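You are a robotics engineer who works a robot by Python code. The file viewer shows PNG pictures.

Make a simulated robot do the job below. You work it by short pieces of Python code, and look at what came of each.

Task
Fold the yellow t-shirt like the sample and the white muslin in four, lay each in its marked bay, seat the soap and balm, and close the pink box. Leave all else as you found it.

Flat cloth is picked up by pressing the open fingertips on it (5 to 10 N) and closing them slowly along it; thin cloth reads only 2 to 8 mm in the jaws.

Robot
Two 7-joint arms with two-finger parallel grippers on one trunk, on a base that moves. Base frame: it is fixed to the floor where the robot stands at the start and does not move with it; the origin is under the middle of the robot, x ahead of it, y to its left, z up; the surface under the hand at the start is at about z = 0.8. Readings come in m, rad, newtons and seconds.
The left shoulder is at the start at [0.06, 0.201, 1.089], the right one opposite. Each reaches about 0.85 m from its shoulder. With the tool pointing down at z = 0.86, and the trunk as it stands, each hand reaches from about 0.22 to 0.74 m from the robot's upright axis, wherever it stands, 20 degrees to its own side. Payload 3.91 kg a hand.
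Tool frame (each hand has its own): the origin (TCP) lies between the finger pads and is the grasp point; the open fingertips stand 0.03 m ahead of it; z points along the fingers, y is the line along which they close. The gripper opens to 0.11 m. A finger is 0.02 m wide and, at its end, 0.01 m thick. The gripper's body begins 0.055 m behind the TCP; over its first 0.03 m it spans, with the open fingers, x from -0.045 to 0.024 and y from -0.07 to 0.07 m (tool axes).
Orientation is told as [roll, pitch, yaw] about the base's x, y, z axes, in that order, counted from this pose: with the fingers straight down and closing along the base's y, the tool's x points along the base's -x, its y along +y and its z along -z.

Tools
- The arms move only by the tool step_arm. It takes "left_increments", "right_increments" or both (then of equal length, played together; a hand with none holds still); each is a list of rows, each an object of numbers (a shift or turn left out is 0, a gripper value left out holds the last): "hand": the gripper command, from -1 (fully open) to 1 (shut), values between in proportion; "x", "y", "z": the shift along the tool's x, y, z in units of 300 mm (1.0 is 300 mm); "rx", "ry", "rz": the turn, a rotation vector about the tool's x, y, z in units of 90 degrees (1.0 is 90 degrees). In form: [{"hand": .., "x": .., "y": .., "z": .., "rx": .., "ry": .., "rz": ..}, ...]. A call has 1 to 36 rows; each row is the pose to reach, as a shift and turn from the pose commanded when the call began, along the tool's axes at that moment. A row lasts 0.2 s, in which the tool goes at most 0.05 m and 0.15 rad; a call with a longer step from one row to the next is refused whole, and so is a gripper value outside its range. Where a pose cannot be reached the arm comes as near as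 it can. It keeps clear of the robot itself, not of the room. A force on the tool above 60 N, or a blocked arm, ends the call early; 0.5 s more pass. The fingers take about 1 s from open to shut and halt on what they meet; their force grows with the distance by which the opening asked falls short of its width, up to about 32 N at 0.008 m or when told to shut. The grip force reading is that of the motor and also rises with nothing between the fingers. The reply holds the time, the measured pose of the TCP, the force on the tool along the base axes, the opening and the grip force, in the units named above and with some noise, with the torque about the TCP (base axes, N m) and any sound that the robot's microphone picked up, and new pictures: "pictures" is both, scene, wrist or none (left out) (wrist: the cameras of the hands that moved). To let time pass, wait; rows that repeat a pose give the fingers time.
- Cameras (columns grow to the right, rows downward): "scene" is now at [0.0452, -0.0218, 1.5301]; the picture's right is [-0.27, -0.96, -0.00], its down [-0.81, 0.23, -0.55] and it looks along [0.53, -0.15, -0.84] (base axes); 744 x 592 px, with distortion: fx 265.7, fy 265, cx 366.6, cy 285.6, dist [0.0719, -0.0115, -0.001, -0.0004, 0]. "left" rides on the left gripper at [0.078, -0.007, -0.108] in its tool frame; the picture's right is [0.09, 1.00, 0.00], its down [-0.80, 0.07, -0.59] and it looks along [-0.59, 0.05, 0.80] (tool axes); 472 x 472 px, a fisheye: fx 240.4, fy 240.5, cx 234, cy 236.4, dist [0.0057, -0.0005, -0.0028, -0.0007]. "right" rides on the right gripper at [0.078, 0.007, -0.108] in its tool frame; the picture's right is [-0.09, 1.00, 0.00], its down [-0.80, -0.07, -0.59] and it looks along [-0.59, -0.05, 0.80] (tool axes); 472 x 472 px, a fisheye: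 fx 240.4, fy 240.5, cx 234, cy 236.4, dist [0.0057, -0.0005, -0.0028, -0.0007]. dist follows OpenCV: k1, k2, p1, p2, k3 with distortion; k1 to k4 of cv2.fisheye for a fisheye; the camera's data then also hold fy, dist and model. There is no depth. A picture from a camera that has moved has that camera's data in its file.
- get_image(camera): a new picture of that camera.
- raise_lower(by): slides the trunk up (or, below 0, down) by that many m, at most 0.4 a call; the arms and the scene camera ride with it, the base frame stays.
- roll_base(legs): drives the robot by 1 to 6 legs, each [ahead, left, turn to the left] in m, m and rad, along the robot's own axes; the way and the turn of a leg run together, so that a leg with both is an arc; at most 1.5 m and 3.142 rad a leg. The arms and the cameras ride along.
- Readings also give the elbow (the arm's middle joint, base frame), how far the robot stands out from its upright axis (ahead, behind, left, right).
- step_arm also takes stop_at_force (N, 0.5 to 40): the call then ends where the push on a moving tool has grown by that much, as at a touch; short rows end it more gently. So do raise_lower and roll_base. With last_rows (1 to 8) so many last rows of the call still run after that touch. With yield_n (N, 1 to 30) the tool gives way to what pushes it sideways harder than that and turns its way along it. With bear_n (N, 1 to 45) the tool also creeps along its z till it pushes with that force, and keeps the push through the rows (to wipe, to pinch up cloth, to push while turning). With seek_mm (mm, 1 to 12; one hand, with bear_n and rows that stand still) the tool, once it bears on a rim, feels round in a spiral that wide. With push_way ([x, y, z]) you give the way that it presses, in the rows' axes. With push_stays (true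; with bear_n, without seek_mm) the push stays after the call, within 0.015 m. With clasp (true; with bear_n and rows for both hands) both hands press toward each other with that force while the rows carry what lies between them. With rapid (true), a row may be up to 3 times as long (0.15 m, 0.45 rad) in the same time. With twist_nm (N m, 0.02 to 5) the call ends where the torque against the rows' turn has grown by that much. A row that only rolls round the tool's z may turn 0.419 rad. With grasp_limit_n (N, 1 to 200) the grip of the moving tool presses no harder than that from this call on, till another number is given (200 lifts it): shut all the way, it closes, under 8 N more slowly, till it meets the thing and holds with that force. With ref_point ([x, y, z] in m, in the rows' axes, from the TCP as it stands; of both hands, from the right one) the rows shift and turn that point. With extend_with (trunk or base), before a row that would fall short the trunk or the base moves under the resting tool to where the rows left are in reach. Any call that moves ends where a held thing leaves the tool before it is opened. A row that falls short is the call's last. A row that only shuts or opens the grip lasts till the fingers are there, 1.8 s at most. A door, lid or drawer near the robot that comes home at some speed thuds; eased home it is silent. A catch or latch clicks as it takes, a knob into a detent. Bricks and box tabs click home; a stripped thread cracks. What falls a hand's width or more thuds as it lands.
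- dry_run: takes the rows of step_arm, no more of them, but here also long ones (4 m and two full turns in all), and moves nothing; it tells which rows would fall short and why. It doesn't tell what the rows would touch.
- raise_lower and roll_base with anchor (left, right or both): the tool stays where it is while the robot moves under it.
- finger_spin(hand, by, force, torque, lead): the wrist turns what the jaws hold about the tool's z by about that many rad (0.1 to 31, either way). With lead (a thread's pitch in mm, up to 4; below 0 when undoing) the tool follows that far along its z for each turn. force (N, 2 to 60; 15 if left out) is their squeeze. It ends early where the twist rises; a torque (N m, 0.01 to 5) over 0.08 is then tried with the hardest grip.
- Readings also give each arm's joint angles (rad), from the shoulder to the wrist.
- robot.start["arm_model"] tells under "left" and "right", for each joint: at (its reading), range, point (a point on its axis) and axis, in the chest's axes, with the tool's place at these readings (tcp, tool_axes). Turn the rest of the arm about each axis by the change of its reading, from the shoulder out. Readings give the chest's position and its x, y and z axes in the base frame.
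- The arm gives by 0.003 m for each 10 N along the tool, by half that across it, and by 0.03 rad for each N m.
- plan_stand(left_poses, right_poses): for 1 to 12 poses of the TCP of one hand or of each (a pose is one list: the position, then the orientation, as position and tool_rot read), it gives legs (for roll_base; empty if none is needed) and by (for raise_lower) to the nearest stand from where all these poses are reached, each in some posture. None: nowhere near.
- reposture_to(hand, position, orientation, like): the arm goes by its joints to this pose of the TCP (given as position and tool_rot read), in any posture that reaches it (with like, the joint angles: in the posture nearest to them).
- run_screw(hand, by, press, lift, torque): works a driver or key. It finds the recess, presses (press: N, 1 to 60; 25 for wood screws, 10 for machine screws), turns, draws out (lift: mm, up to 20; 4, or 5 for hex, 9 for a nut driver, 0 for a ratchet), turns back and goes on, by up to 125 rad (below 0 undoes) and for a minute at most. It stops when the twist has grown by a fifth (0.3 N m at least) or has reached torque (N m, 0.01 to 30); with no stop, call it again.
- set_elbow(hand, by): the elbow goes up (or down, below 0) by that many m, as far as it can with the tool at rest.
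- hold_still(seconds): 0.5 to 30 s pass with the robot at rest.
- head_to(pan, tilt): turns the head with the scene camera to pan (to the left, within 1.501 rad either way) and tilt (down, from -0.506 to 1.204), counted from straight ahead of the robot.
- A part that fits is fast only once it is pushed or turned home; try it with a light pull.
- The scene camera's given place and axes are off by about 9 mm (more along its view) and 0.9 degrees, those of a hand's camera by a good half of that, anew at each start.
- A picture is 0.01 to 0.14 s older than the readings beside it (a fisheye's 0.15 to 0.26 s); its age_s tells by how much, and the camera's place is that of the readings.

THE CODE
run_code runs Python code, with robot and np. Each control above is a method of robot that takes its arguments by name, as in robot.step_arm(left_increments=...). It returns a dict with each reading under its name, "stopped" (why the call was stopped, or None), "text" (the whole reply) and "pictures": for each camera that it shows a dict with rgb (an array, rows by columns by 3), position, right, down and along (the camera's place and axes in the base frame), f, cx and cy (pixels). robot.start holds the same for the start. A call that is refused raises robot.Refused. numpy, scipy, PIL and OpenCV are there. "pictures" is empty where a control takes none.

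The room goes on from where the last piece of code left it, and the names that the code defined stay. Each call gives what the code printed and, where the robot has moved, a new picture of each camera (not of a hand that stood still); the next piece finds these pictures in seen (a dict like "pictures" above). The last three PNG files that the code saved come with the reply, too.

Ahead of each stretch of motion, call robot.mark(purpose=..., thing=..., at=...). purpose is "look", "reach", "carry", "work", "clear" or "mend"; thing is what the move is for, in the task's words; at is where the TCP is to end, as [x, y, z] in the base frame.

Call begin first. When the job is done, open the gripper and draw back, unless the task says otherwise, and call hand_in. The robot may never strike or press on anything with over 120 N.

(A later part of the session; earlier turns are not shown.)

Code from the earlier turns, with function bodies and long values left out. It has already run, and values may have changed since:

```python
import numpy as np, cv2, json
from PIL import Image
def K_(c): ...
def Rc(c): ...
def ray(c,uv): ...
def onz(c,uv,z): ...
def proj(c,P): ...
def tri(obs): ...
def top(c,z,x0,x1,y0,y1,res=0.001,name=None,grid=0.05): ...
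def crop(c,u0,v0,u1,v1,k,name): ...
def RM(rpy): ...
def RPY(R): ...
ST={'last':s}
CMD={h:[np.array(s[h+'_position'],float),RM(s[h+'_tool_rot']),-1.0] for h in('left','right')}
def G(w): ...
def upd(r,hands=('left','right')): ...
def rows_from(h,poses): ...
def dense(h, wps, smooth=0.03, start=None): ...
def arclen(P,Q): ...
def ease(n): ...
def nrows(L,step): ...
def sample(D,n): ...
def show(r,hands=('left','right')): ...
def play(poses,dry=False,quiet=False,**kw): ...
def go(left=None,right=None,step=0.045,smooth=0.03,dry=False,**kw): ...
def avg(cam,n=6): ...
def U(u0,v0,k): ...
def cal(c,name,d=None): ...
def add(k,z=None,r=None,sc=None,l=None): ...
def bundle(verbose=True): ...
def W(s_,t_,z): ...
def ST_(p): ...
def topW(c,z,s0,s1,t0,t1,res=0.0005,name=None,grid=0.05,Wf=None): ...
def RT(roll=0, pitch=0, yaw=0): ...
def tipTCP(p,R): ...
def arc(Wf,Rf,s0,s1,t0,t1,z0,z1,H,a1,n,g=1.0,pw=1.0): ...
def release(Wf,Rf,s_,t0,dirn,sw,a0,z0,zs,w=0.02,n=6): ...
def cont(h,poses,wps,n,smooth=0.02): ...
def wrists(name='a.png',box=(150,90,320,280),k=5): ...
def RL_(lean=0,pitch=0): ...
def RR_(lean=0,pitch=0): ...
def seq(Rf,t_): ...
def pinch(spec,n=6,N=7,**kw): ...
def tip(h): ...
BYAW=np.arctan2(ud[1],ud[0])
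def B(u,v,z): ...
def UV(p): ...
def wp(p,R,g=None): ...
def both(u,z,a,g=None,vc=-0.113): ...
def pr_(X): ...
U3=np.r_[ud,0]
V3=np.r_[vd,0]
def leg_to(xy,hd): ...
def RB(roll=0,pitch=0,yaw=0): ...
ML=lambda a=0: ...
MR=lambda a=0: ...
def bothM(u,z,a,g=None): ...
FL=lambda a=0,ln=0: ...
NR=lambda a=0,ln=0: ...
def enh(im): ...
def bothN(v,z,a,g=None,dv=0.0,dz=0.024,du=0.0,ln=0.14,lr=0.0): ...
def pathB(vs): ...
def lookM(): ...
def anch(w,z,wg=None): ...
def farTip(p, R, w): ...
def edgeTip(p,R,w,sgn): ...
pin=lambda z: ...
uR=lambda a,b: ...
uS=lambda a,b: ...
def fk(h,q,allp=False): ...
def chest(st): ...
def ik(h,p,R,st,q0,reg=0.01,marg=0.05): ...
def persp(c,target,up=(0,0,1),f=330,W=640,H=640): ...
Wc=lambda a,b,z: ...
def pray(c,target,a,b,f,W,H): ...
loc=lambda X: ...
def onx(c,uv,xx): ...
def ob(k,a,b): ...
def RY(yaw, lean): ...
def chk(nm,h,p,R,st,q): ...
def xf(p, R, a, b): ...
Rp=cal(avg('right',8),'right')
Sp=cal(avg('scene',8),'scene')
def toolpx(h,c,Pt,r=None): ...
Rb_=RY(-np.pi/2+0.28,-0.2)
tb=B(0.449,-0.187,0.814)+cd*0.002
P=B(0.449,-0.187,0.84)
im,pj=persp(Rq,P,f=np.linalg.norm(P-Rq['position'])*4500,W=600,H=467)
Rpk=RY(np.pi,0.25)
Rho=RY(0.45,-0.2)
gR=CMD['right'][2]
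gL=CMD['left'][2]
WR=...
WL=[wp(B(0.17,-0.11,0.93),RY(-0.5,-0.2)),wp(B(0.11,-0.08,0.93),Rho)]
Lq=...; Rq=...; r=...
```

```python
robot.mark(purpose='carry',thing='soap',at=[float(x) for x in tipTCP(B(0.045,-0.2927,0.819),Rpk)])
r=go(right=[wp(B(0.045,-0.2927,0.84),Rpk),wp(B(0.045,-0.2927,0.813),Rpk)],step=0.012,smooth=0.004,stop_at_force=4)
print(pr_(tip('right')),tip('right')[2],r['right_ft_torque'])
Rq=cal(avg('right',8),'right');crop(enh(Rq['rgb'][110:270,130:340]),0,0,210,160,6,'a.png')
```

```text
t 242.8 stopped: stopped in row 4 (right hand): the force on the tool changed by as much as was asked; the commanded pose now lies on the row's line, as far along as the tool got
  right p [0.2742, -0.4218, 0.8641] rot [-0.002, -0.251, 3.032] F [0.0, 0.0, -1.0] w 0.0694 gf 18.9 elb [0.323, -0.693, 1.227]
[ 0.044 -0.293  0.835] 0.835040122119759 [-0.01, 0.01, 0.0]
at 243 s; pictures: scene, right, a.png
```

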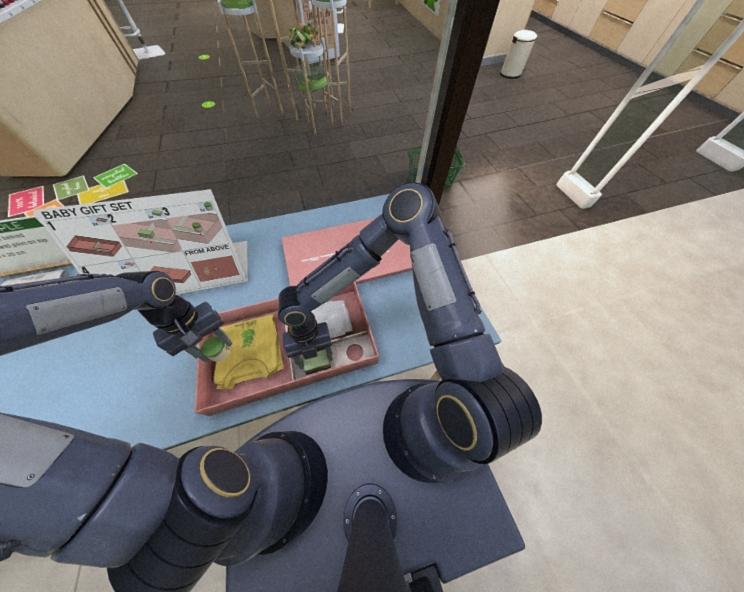

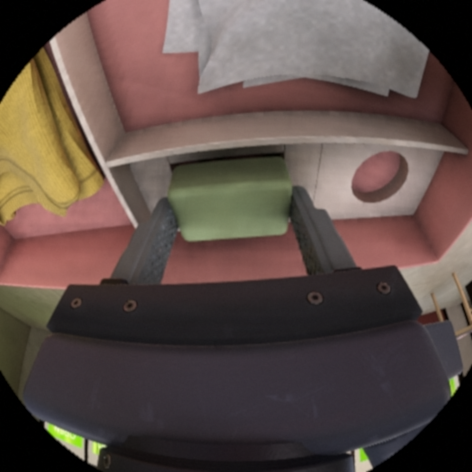

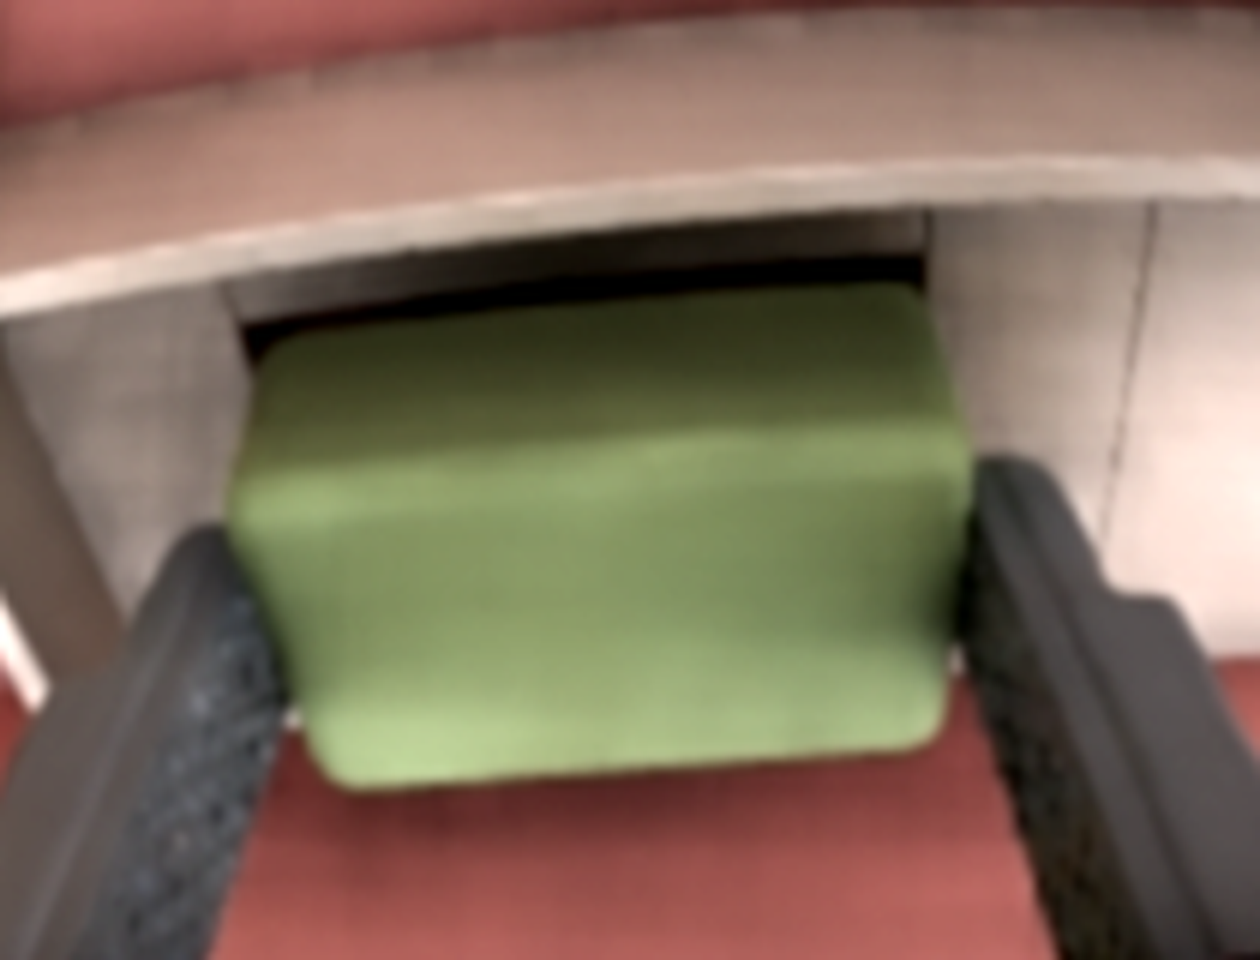

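```python
Lq=cal(avg('left',8),'left');Sq=cal(avg('scene',10),'scene')
zt=tip('right')[2];print(UV(tip('right')).round(4),pr_(Rq['position']))
g=lambda im:np.clip(255*(im/255.)**0.55,0,255).astype(np.uint8)
Image.fromarray(np.hstack([g(topW(Rq,z,0.01,0.09,-0.345,-0.245,0.000125,grid=0.01,Wf=B)) for z in(0.814,zt+0.008)])).save('a.png')
P=B(0.045,-0.293,0.825)
Image.fromarray(np.hstack([g(persp(c_,P,f=np.linalg.norm(P-c_['position'])*5500,W=700,H=600)[0]) for c_ in(Lq,Sq)])).save('b.png')
```

```text
[ 0.0443 -0.2931] [ 0.148 -0.303  0.943]
at 243 s; pictures: a.png, b.png
```

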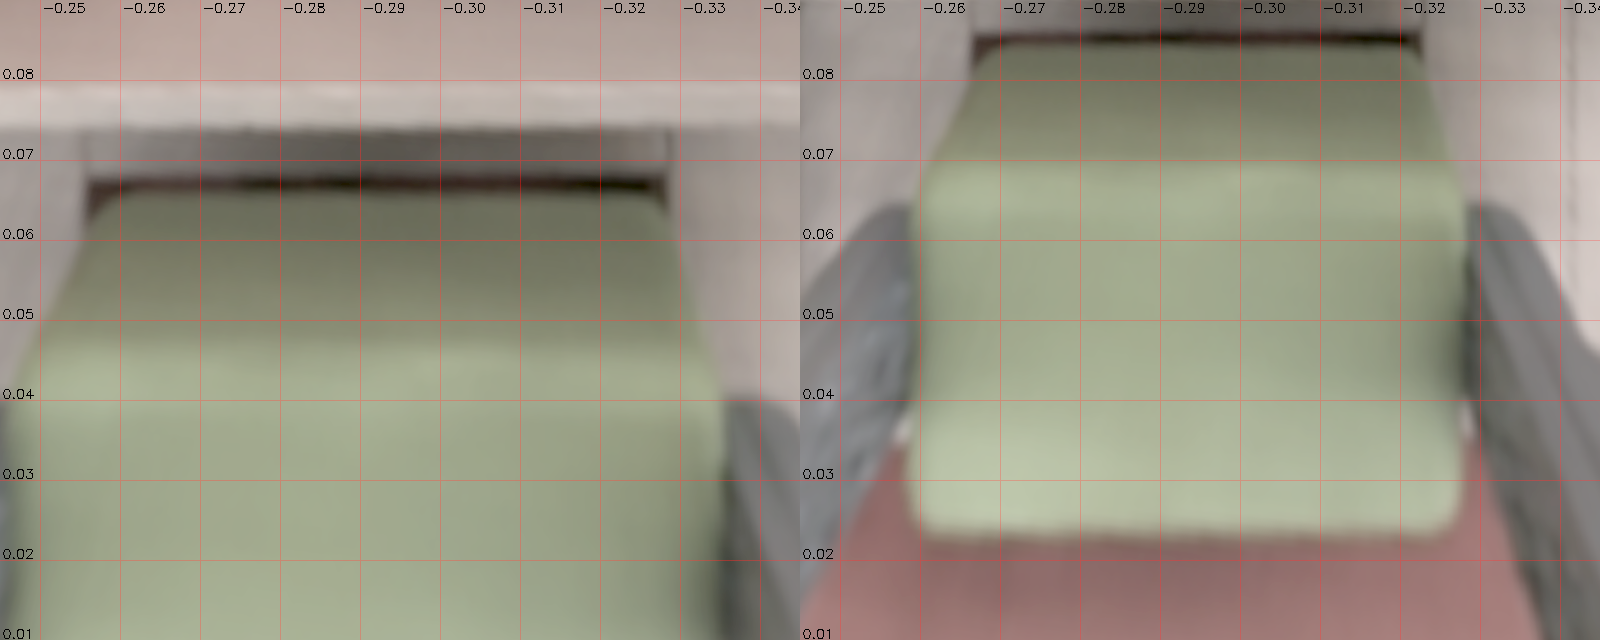

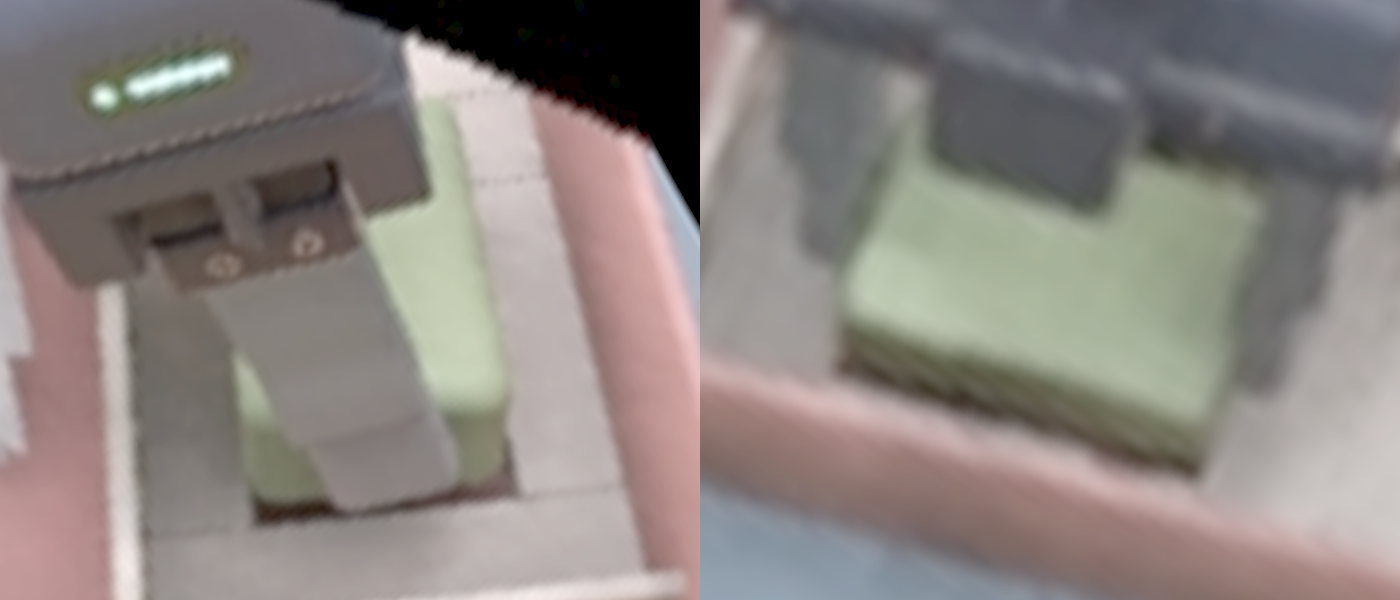

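```python
robot.mark(purpose='carry',thing='soap',at=[float(x) for x in tipTCP(B(0.043,-0.2921,0.819),Rpk)])
r=go(right=[wp(B(0.043,-0.2921,0.8345),Rpk),wp(B(0.043,-0.2921,0.813),Rpk)],step=0.006,smooth=0.0,stop_at_force=6)
print(UV(tip('right')).round(4),tip('right')[2],r['right_ft_torque']);print([l for l in r['text'].split('\n') if 'sound' in l or 'click' in l])
Rq=cal(avg('right',8),'right');Lq=cal(avg('left',8),'left')
P=B(0.045,-0.293,0.82)
Image.fromarray(np.hstack([g(persp(c_,P,f=np.linalg.norm(P-c_['position'])*5500,W=700,H=600)[0]) for c_ in(Lq,Rq)])).save('b.png')
```

```text
t 243.8 stopped: stopped in row 2 (right hand): the force on the tool changed by as much as was asked; the commanded pose now lies on the row's line, as far along as the tool got
  right p [0.274, -0.4206, 0.8634] rot [0.003, -0.244, 3.033] F [0.1, 0.2, -0.8] w 0.0694 gf 18.5 elb [0.323, -0.689, 1.228]
[ 0.0442 -0.2921] 0.8342887491154689 [-0.04, 0.01, 0.01]
[]
at 244 s; pictures: scene, b.png
```

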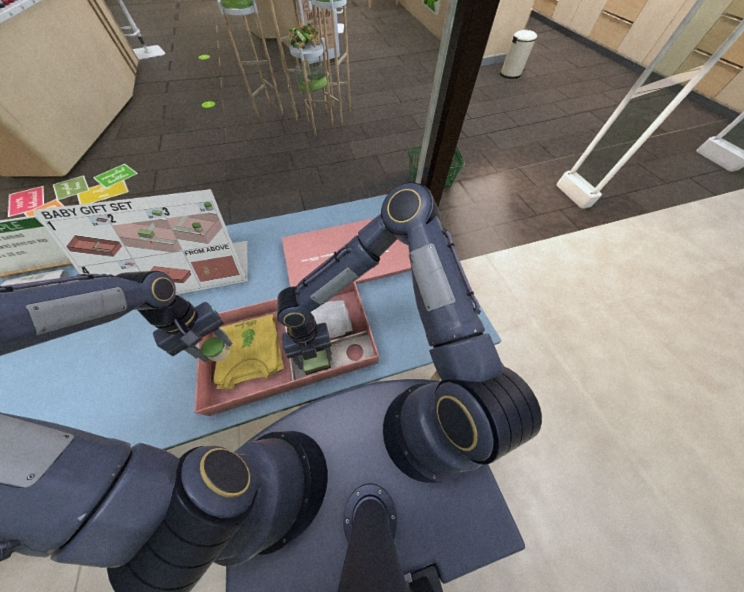

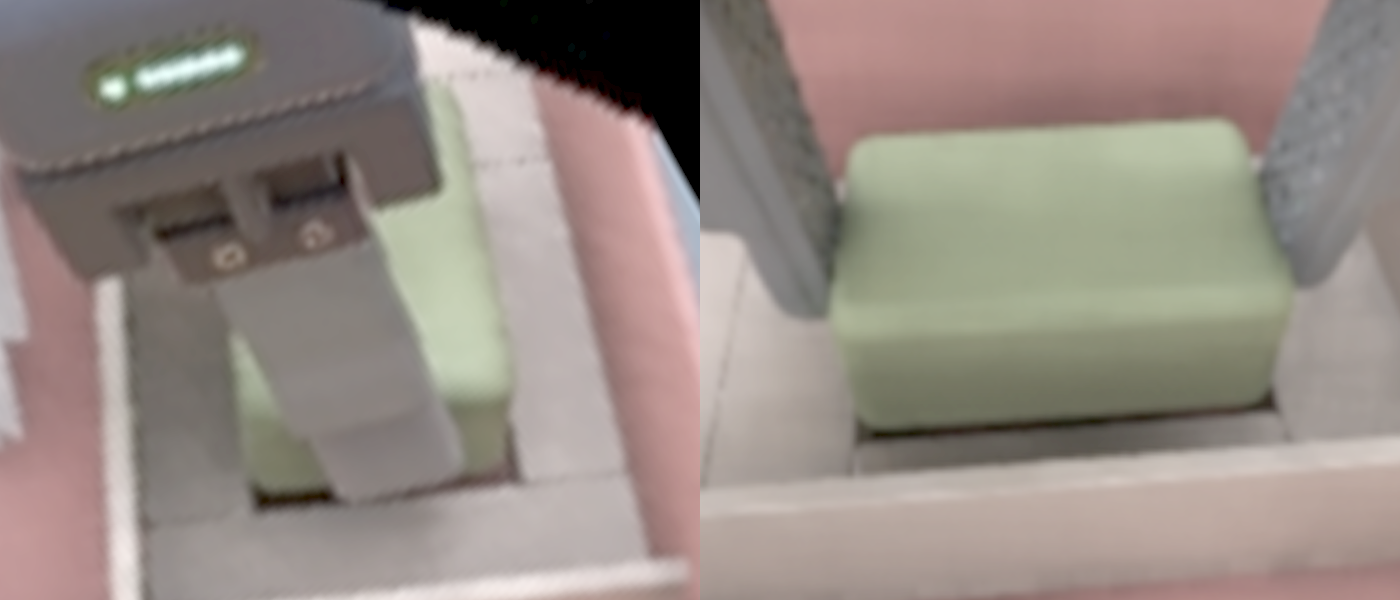

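```python
p,R,g_=CMD['right']
down=[float(x) for x in R.T@np.array([0,0,-1.0])]
rows=[(p-U3*0.0012,R,1.0),(p-U3*0.002,R,1.0)]+[(p-U3*0.002,R,1.0)]*8
r=play({'right':rows},bear_n=6,push_way=down)
print(UV(tip('right')).round(4),tip('right')[2],r['right_ft_torque']);print(r['text'].split('head pan')[1])
Rq=cal(avg('right',8),'right');Lq=cal(avg('left',8),'left')
Image.fromarray(np.hstack([g(persp(c_,P,f=np.linalg.norm(P-c_['position'])*5500,W=700,H=600)[0]) for c_ in(Lq,Rq)])).save('b.png')
```

```text
t 246.0 stopped: None
  right p [0.2721, -0.4205, 0.8501] rot [0.004, -0.25, 3.037] F [1.4, -0.2, 4.0] w 0.0694 gf 19.0 elb [0.326, -0.686, 1.22]
[ 0.0421 -0.2923] 0.8210328598873518 [0.04, 0.04, 0.0]
, tilt: [-0.274, 0.993]
at 246 s; pictures: scene, right, b.png
```

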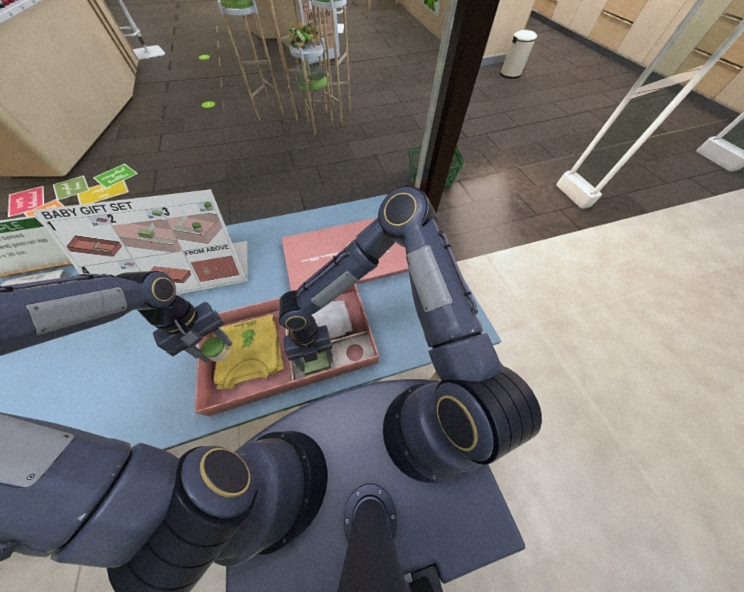

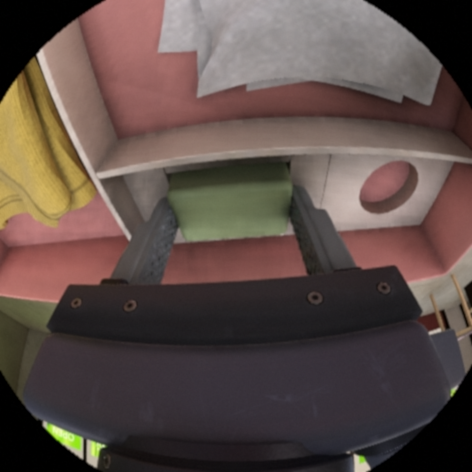

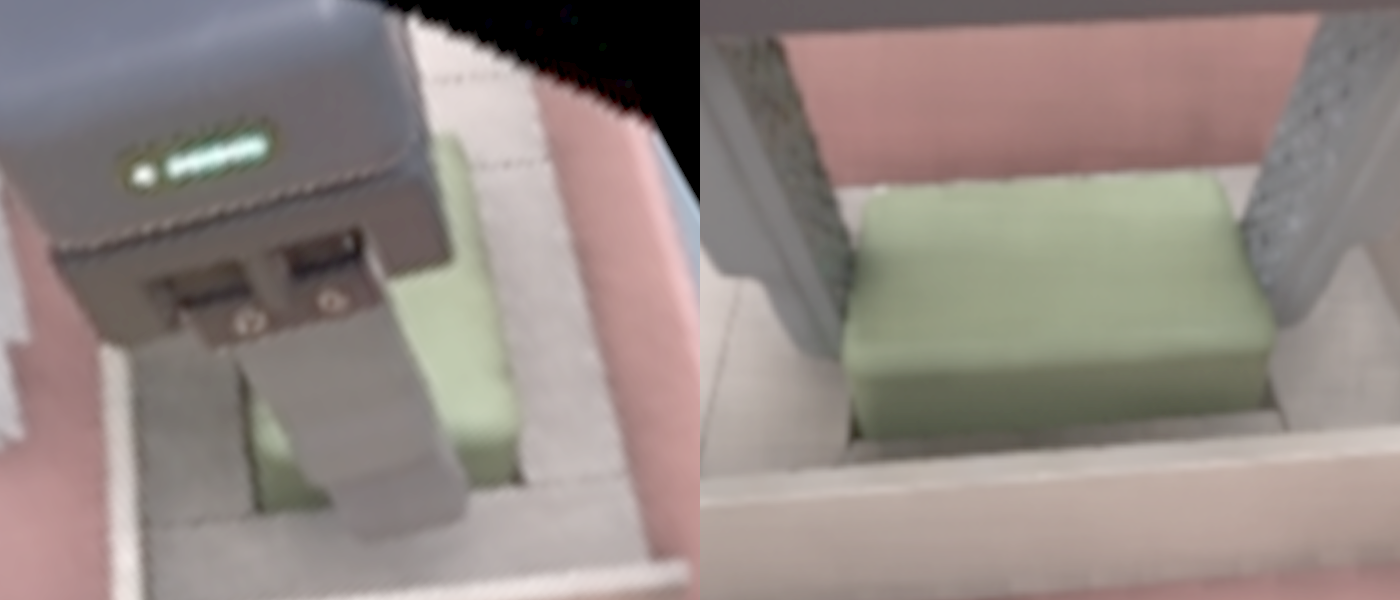

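```python
p,R,g_=CMD['right']
robot.mark(purpose='clear',thing='soap',at=[float(x) for x in tipTCP(B(0.21,-0.53,0.93),RY(2.8,0.1))])
r=play({'right':[(p+[0,0,0.001]+U3*0.0005,R,G(0.08)),(p+[0,0,0.001]+U3*0.0005,R,G(0.08))]},grasp_limit_n=200)
if r['right_gripper_width']>0.074:
    p,R,g_=CMD['right']
    WR=[(p+[0,0,0.05]+U3*0.008,R,G(0.08)),wp(B(0.09,-0.35,0.92),RY(3.05,0.22),G(0.075)),wp(B(0.21,-0.53,0.93),RY(2.8,0.1),G(0.065))]
    WL=[wp(B(0.06,-0.24,0.925),Rho),wp(B(0.046,-0.335,0.888),Rho)]
    n=12
    PR=sample(dense('right',WR,0.025),n-2);PR+=[PR[-1]]*2
    PL=[tuple(CMD['left'])]*3+sample(dense('left',WL,0.03),n-3)
    r=play({'left':PL,'right':PR},dry=True)
    if 'every row' in r['text']:
        robot.mark(purpose='carry',thing='balm',at=[float(x) for x in tipTCP(B(0.045,-0.405,0.817),Rho)])
        r=play({'left':PL,'right':PR})
        Rq=cal(avg('right',8),'right');Lq=cal(avg('left',8),'left');Sq=cal(avg('scene',10),'scene');print(pr_(tip('left')),pr_(Lq['position']))
        Image.fromarray(np.hstack([g(topW(c_,0.814,0.0,0.10,-0.46,-0.36,0.00016,grid=0.01,Wf=B)) for c_ in(Lq,Rq,Sq)])).save('a.png')
```

```text
t 246.8 stopped: None
  right p [0.2714, -0.4207, 0.8497] rot [0.004, -0.251, 3.037] F [0.0, 0.0, 0.2] w 0.0804 gf 0.0 elb [0.326, -0.686, 1.219]
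every row is in reach
t 250.2 stopped: None
  left p [0.2693, -0.46, 0.9172] rot [0.0, 0.201, 0.339] F [0.4, 0.0, -0.5] w 0.0468 gf 31.3 elb [0.3, -0.25, 1.359]
  right p [0.4079, -0.6755, 0.9583] rot [-0.004, -0.098, 2.695] F [-0.1, -0.1, 0.2] w 0.0654 gf 0.0 elb [0.21, -0.861, 1.303]
[ 0.046 -0.335  0.888] [ 0.004 -0.359  1.041]
at 250 s; pictures: scene, right, left, a.png
```

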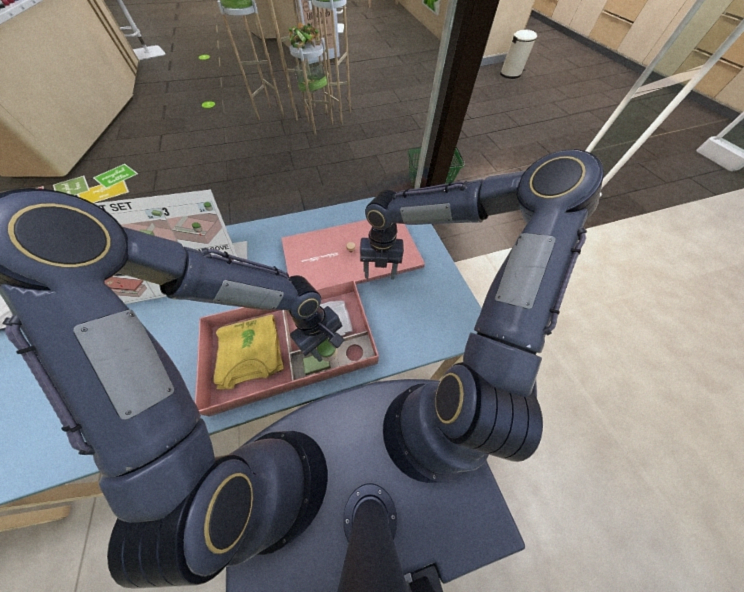

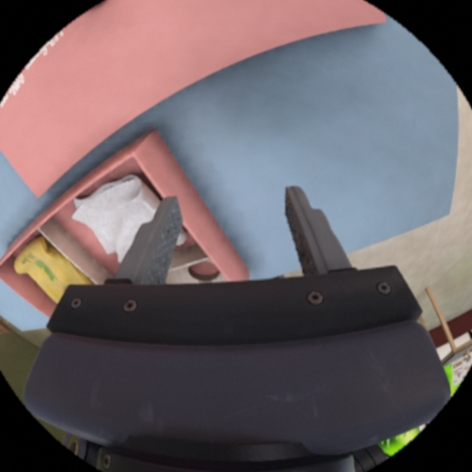

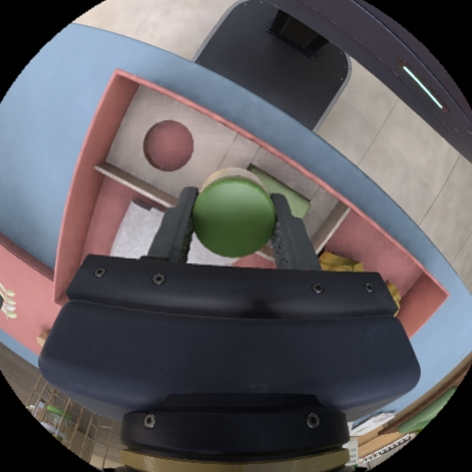

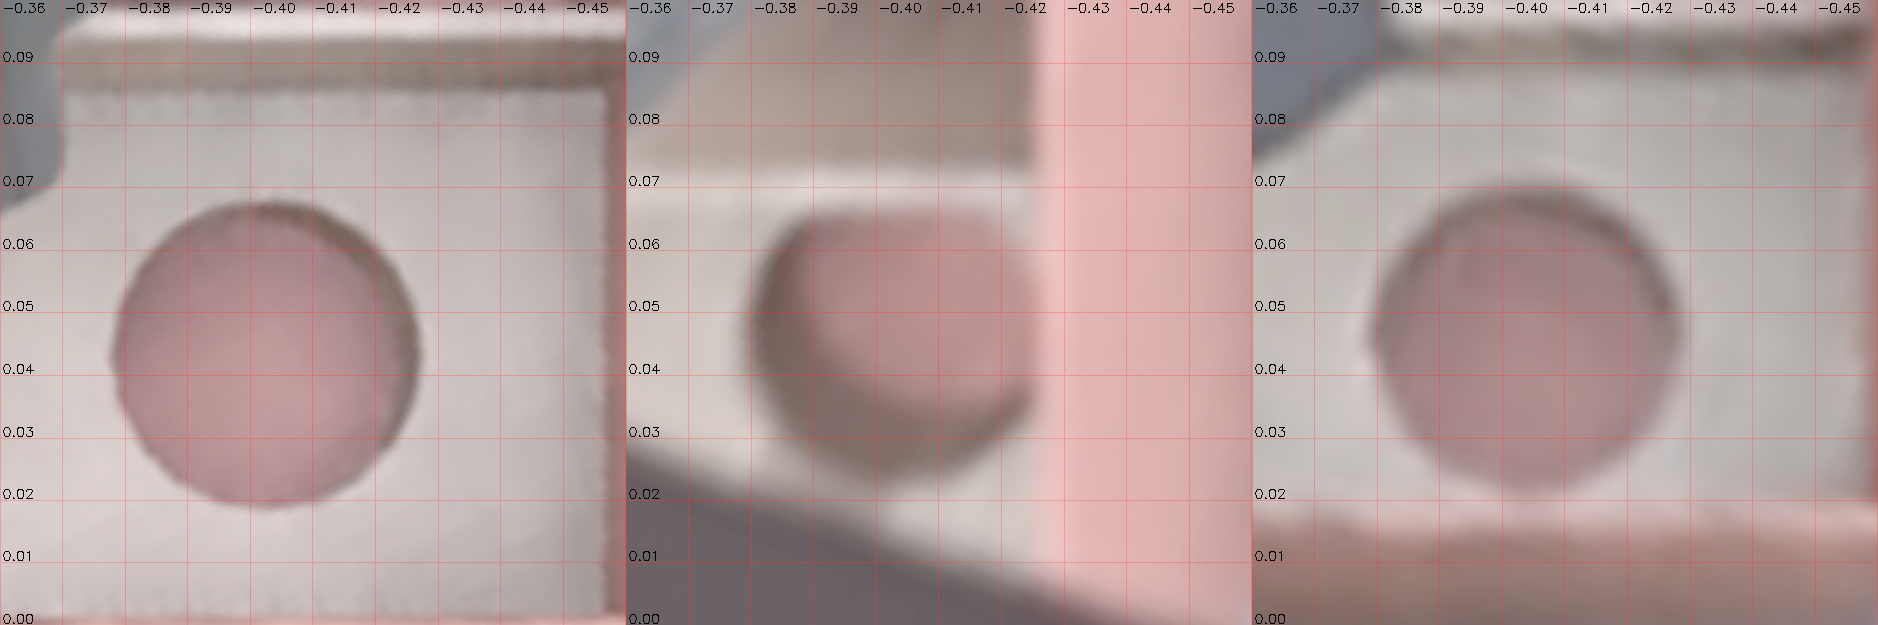

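```python
t=tip('left');tu=UV(t);print(tu.round(4),t[2])
ims=[]
for dz,rad in((0.030,0.023),(0.0165,0.0238),(-0.015,0.0235)):
    res=0.000125;u0,u1,v0,v1=tu[0]-0.04,tu[0]+0.04,tu[1]-0.04,tu[1]+0.04
    im=g(topW(Lq,t[2]+dz,u0,u1,v0,v1,res,grid=0.01,Wf=B)).copy();cv2.circle(im,(320,320),int(rad/res),(255,255,0),1);cv2.drawMarker(im,(320,320),(255,255,0));ims.append(im[:640,:640])
Image.fromarray(np.hstack(ims)).save('a.png')
```

```text
[ 0.046 -0.335] 0.888
at 250 s; pictures: a.png
```

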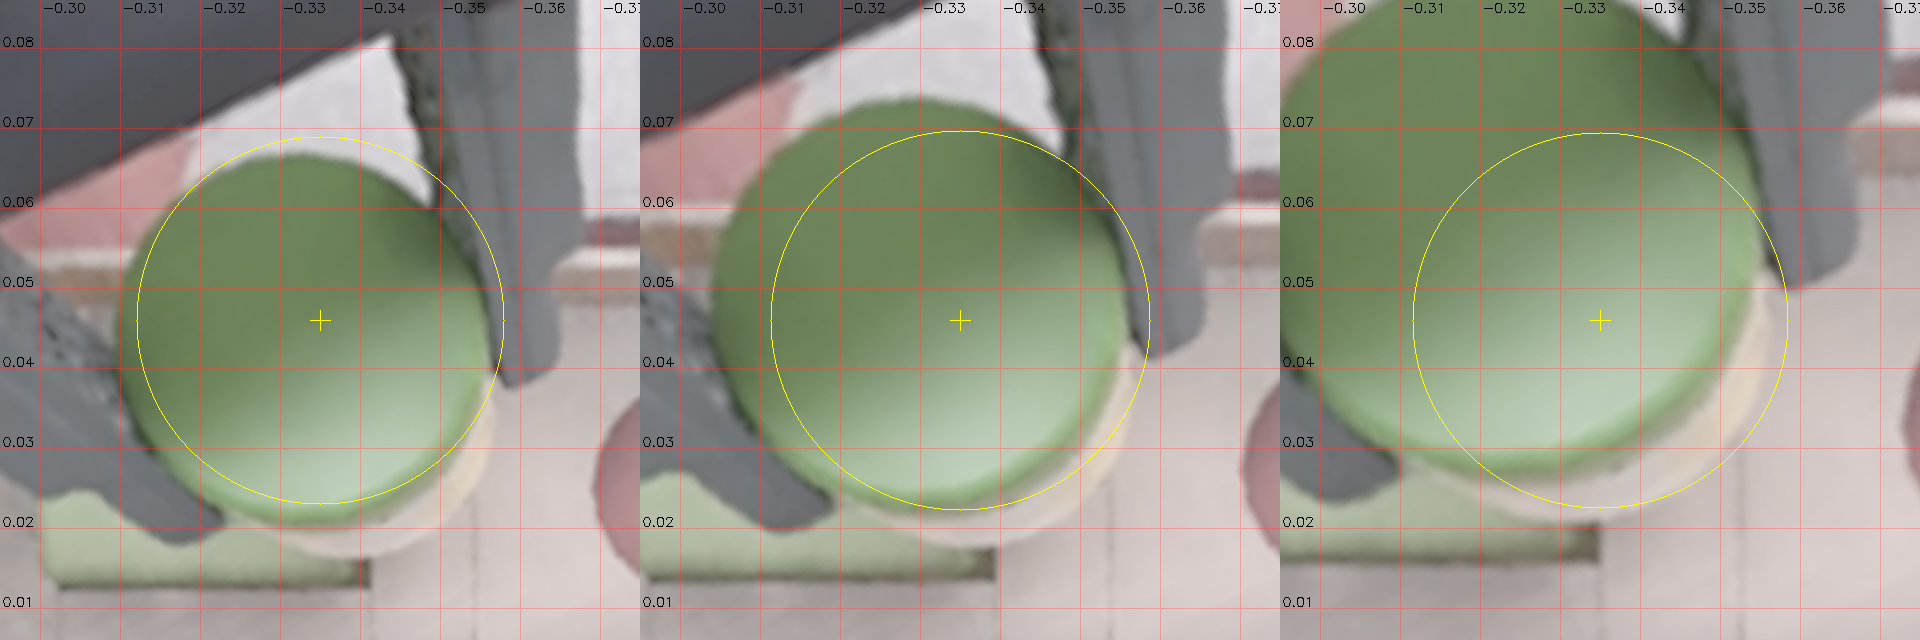

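```python
H=(0.0444,-0.4043)
robot.mark(purpose='carry',thing='balm',at=[float(x) for x in tipTCP(B(*H,0.821),Rho)])
r=go(left=[wp(B(H[0],H[1]+0.004,0.872),Rho),wp(B(*H,0.837),Rho)],step=0.03,smooth=0.015)
rr=ST['last'];ta=np.array(rr['left_position'])+RM(rr['left_tool_rot'])[:,2]*0.03;print(UV(ta).round(4),ta[2])
p,R,g_=CMD['left'];down=[float(x) for x in R.T@np.array([0,0,-1.0])]
r=play({'left':[(p,R,1.0)]*2},bear_n=8,push_way=down,seek_mm=3)
print(UV(tip('left')).round(4),tip('left')[2],r['left_ft_torque']);print(r['text'].split('head pan')[1])
Rq=cal(avg('right',8),'right');Lq=cal(avg('left',8),'left');Sq=cal(avg('scene',10),'scene')
P=B(*H,0.825)
Image.fromarray(np.hstack([g(persp(c_,P,f=np.linalg.norm(P-c_['position'])*5000,W=600,H=600)[0]) for c_ in(Lq,Rq,Sq)])).save('b.png')
```

```text
t 251.6 stopped: None
  left p [0.26, -0.5284, 0.8664] rot [0.0, 0.201, 0.34] F [0.6, -0.1, -0.4] w 0.0468 gf 31.6 elb [0.321, -0.329, 1.316]
[ 0.0437 -0.4033] 0.8370039774446907
t 269.8 stopped: None
  left p [0.2604, -0.5325, 0.8493] rot [0.0, 0.194, 0.351] F [4.3, 1.3, 5.4] w 0.0468 gf 31.6 elb [0.318, -0.349, 1.31]
[ 0.0448 -0.4073] 0.8198627716341466 [0.16, -0.05, -0.09]
, tilt: [-0.274, 0.993]
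at 270 s; pictures: scene, left, b.png
```

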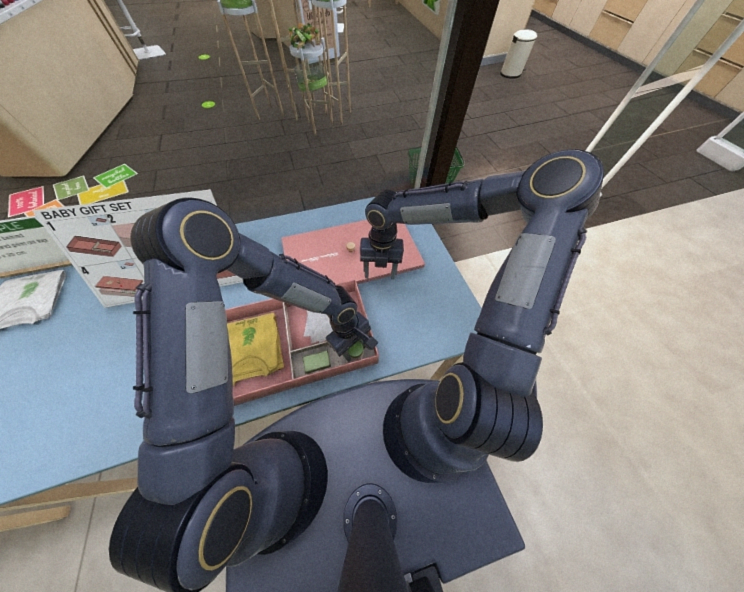

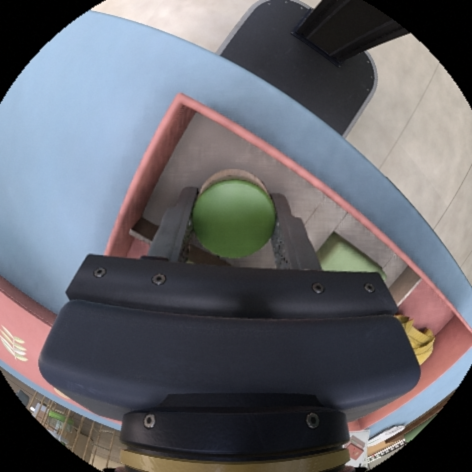

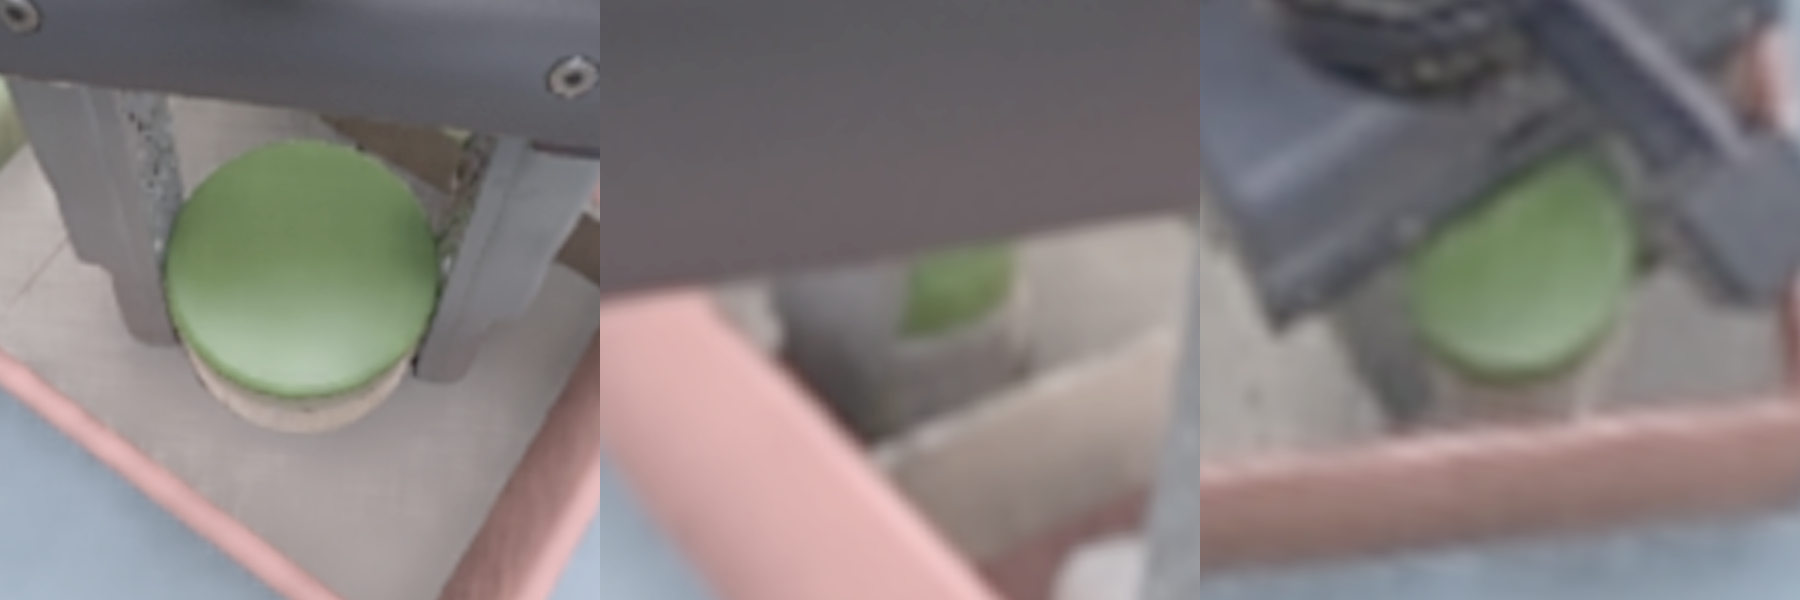

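```python
print(r['text'][-600:]);print({k:v for k,v in r.items() if k not in('text','pictures') and not k.startswith(('left','right','chest'))})
p,R,g_=CMD['left'];p=p+V3*0.001+U3*0.001+[0,0,0.001]
Rk=RY(2.7,0)
robot.mark(purpose='clear',thing='balm',at=[float(x) for x in tipTCP(B(0.10,-0.24,0.93),RY(-0.2,0))])
r=play({'left':[(p,R,G(0.057))]*2})
if r['left_gripper_width']>0.053:
    WL=[(p+[0,0,0.055]+U3*0.004,R,G(0.057)),wp(B(0.07,-0.35,0.925),RY(0.2,-0.12),G(0.08)),wp(B(0.12,-0.22,0.93),RY(-0.35,0),G(0.10))]
    WR=[wp(B(0.385,-0.495,0.925),Rk,G(0.065)),wp(B(0.413,-0.49,0.895),Rk,G(0.065))]
    r=go(left=WL,right=WR,dry=True,smooth=0.02)
    if 'every row' in r['text']:
        robot.mark(purpose='reach',thing='lid of the pink box',at=[float(x) for x in tipTCP(B(0.413,-0.49,0.831),Rk)])
        r=go(left=WL,right=WR,smooth=0.02,step=0.04);print(r['chest position'])
        Rq=cal(avg('right',8),'right');Lq=cal(avg('left',8),'left');Sq=cal(avg('scene',12),'scene');print(pr_(Lq['position']),pr_(Rq['position']))
        ims=[]
        for c_ in(Lq,Sq):
            P=B(0.045,-0.35,0.82);ims.append(g(persp(c_,P,f=np.linalg.norm(P-c_['position'])*3600,W=900,H=600)[0]))
        Image.fromarray(np.hstack(ims)).save('a.png')
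        Image.fromarray(np.hstack([g(topW(c_,0.852,0.37,0.46,-0.535,-0.445,0.0002,grid=0.01,Wf=B)) for c_ in(Rq,Rp,Sq)])).save('b.png')
```

```text
7, -0.01, 0.0]
right_gripper_width: 0.0654
right_gripper_force: 0.1
right_joint angles: [0.473, 0.881, 0.754, 1.707, -0.983, 1.14, -2.051]
right_elbow: [0.21, -0.861, 1.302]
left joints allow a turn about the tool's z of: [5.061, -2.793]
the left tool went since the first touch: [0.0007, -0.0032, 0.0001]
trunk travel left (down, up): [-0.585, 0.005]
robot x, y, heading: [-0.0408, -0.4484, -0.107]
stands out: [0.58, 0.29, 0.29, 0.47]
chest position: [-0.038, -0.4456, 1.143]
chest axes: [[0.9942, -0.1074, -0.0013], [0.1074, 0.9942, 0.0004], [0.0012, -0.0005, 1.0]]
head pan, tilt: [-0.274, 0.993]
{'stopped': None, 'time_s': 269.8, 'the left tool went since the first touch': [0.0007, -0.0032, 0.0001], 'trunk travel left (down, up)': [-0.585, 0.005], 'robot x, y, heading': [-0.0408, -0.4484, -0.107], 'stands out': [0.58, 0.29, 0.29, 0.47], 'head pan, tilt': [-0.274, 0.993]}
t 270.6 stopped: None
  left p [0.2593, -0.5321, 0.8493] rot [0.0, 0.192, 0.342] F [1.1, 1.1, 5.4] w 0.0566 gf 0.0 elb [0.317, -0.349, 1.31]
every row is in reach
t 273.2 stopped: None
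  left p [0.3512, -0.3571, 0.9574] rot [-0.007, 0.005, -0.475] F [0.2, 0.4, 0.0] w 0.0986 gf 0.1 elb [0.258, -0.159, 1.384]
  right p [0.611, -0.6565, 0.9236] rot [-0.002, -0.002, 2.594] F [-0.2, 0.0, -0.2] w 0.0654 gf 0.1 elb [0.318, -0.747, 1.194]
[-0.038, -0.4451, 1.1437]
[ 0.048 -0.198  1.068] [ 0.474 -0.53   1.023]
at 273 s; pictures: scene, right, left, a.png, b.png
```

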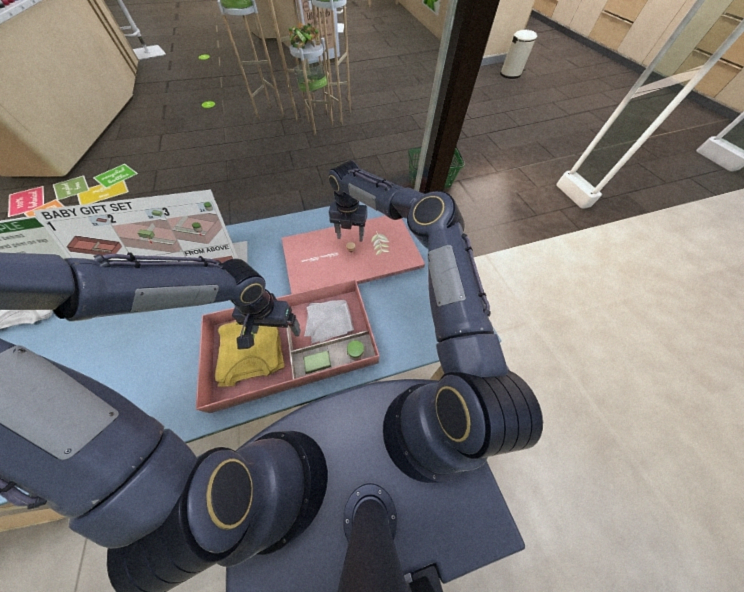

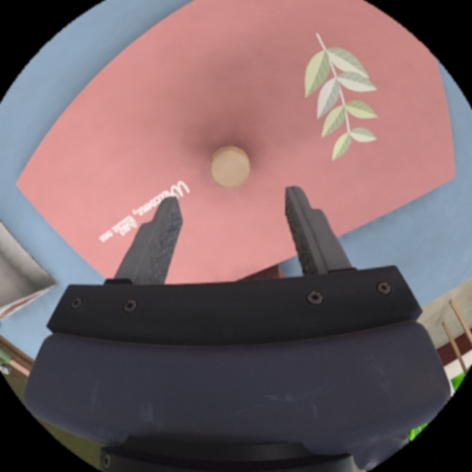

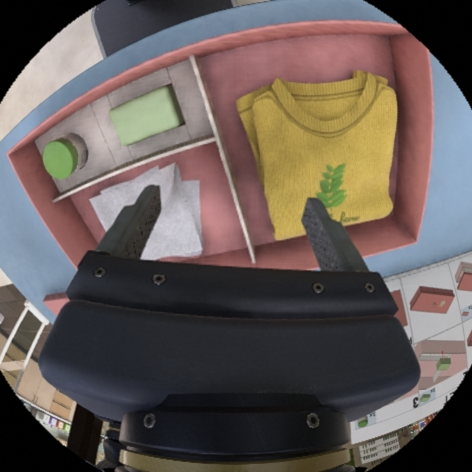

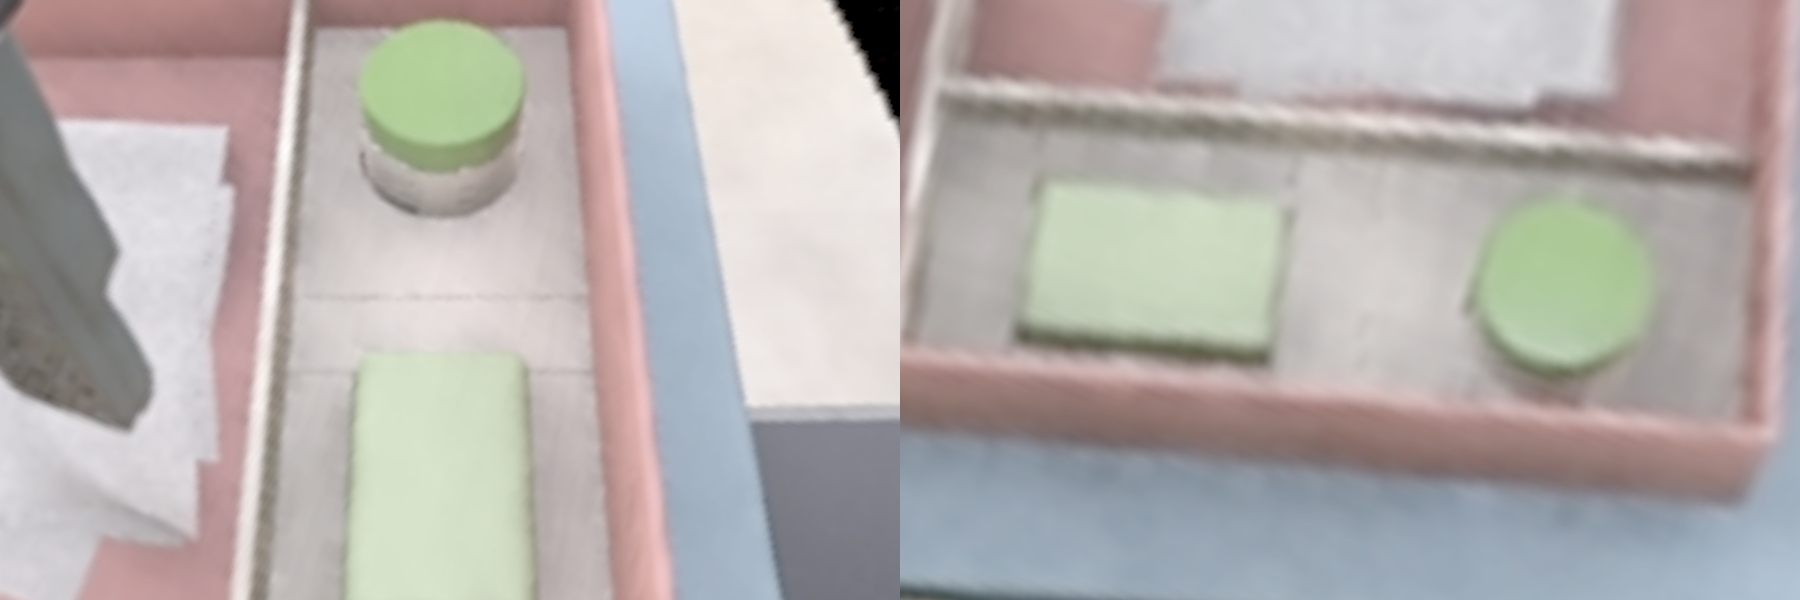

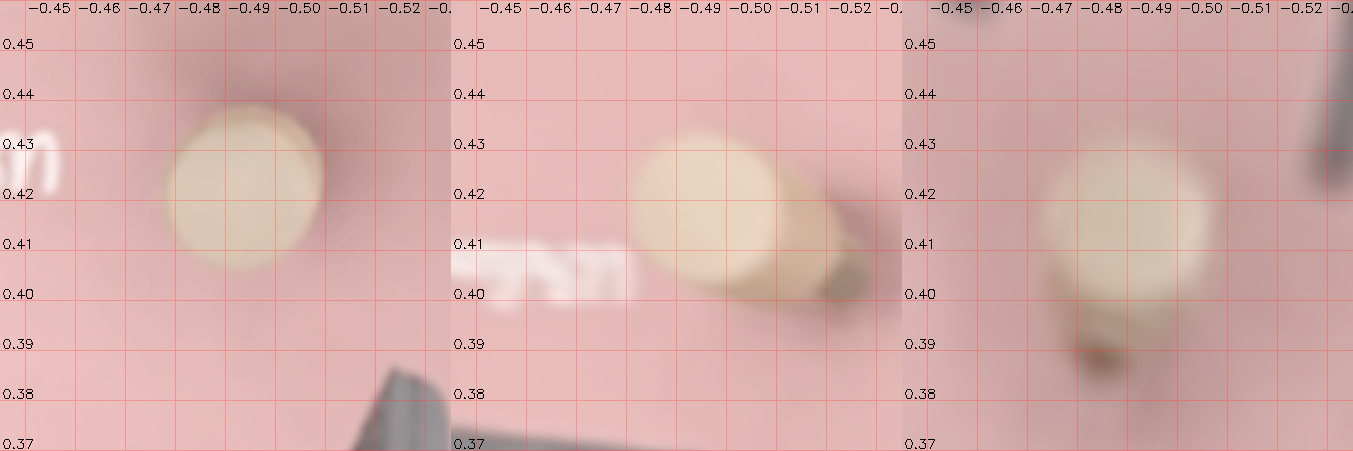

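```python
P=B(0.045,-0.35,0.82)
pL=lambda a,b:(Lq,pray(Lq,P,a,b,np.linalg.norm(P-Lq['position'])*3600,900,600));pS=lambda a,b:(Sq,pray(Sq,P,a-900,b,np.linalg.norm(P-Sq['position'])*3600,900,600))
X,e=tri([pL(441,82),pS(1566,283)]);print('cap',np.r_[UV(X),X[2]].round(4),e)
print('hole edge',UV(onz(*pL(441,217),0.814)[0]).round(4),'cap left edge on 0.846',UV(onz(*pL(441,146),0.846)[0]).round(4))
print('pocket right edge',UV(onz(*pL(570,372),0.814)[0]).round(4),[(z,UV(onz(*pL(441,352),z)[0]).round(4)) for z in(0.826,0.83,0.834)])
Image.fromarray(np.vstack([topW(c_,0.865,-0.03,0.29,-0.50,0.04,0.0005,grid=0.01,Wf=B) for c_ in(Lq,Sq)])).save('a.png')
Image.fromarray(np.vstack([topW(c_,0.824,0.25,0.58,-0.76,-0.22,0.0005,grid=0.01,Wf=B) for c_ in(Rq,Sq)])).save('b.png')
Image.fromarray(np.hstack([g(topW(c_,0.81,-0.01,0.27,-0.47,0.01,0.0006,grid=0.05,Wf=B)) for c_ in(Lq,Sq)])).save('c.png')
```

```text
cap [ 0.0464 -0.4082  0.8447] [array([-0.,  0.]), array([-0.,  0.])]
hole edge [ 0.047  -0.3828] cap left edge on 0.846 [ 0.0468 -0.3835]
pocket right edge [ 0.0126 -0.33  ] [(0.826, array([ 0.0478, -0.3303])), (0.83, array([ 0.0478, -0.3282])), (0.834, array([ 0.0478, -0.326 ]))]
at 273 s; pictures: a.png, b.png, c.png
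```

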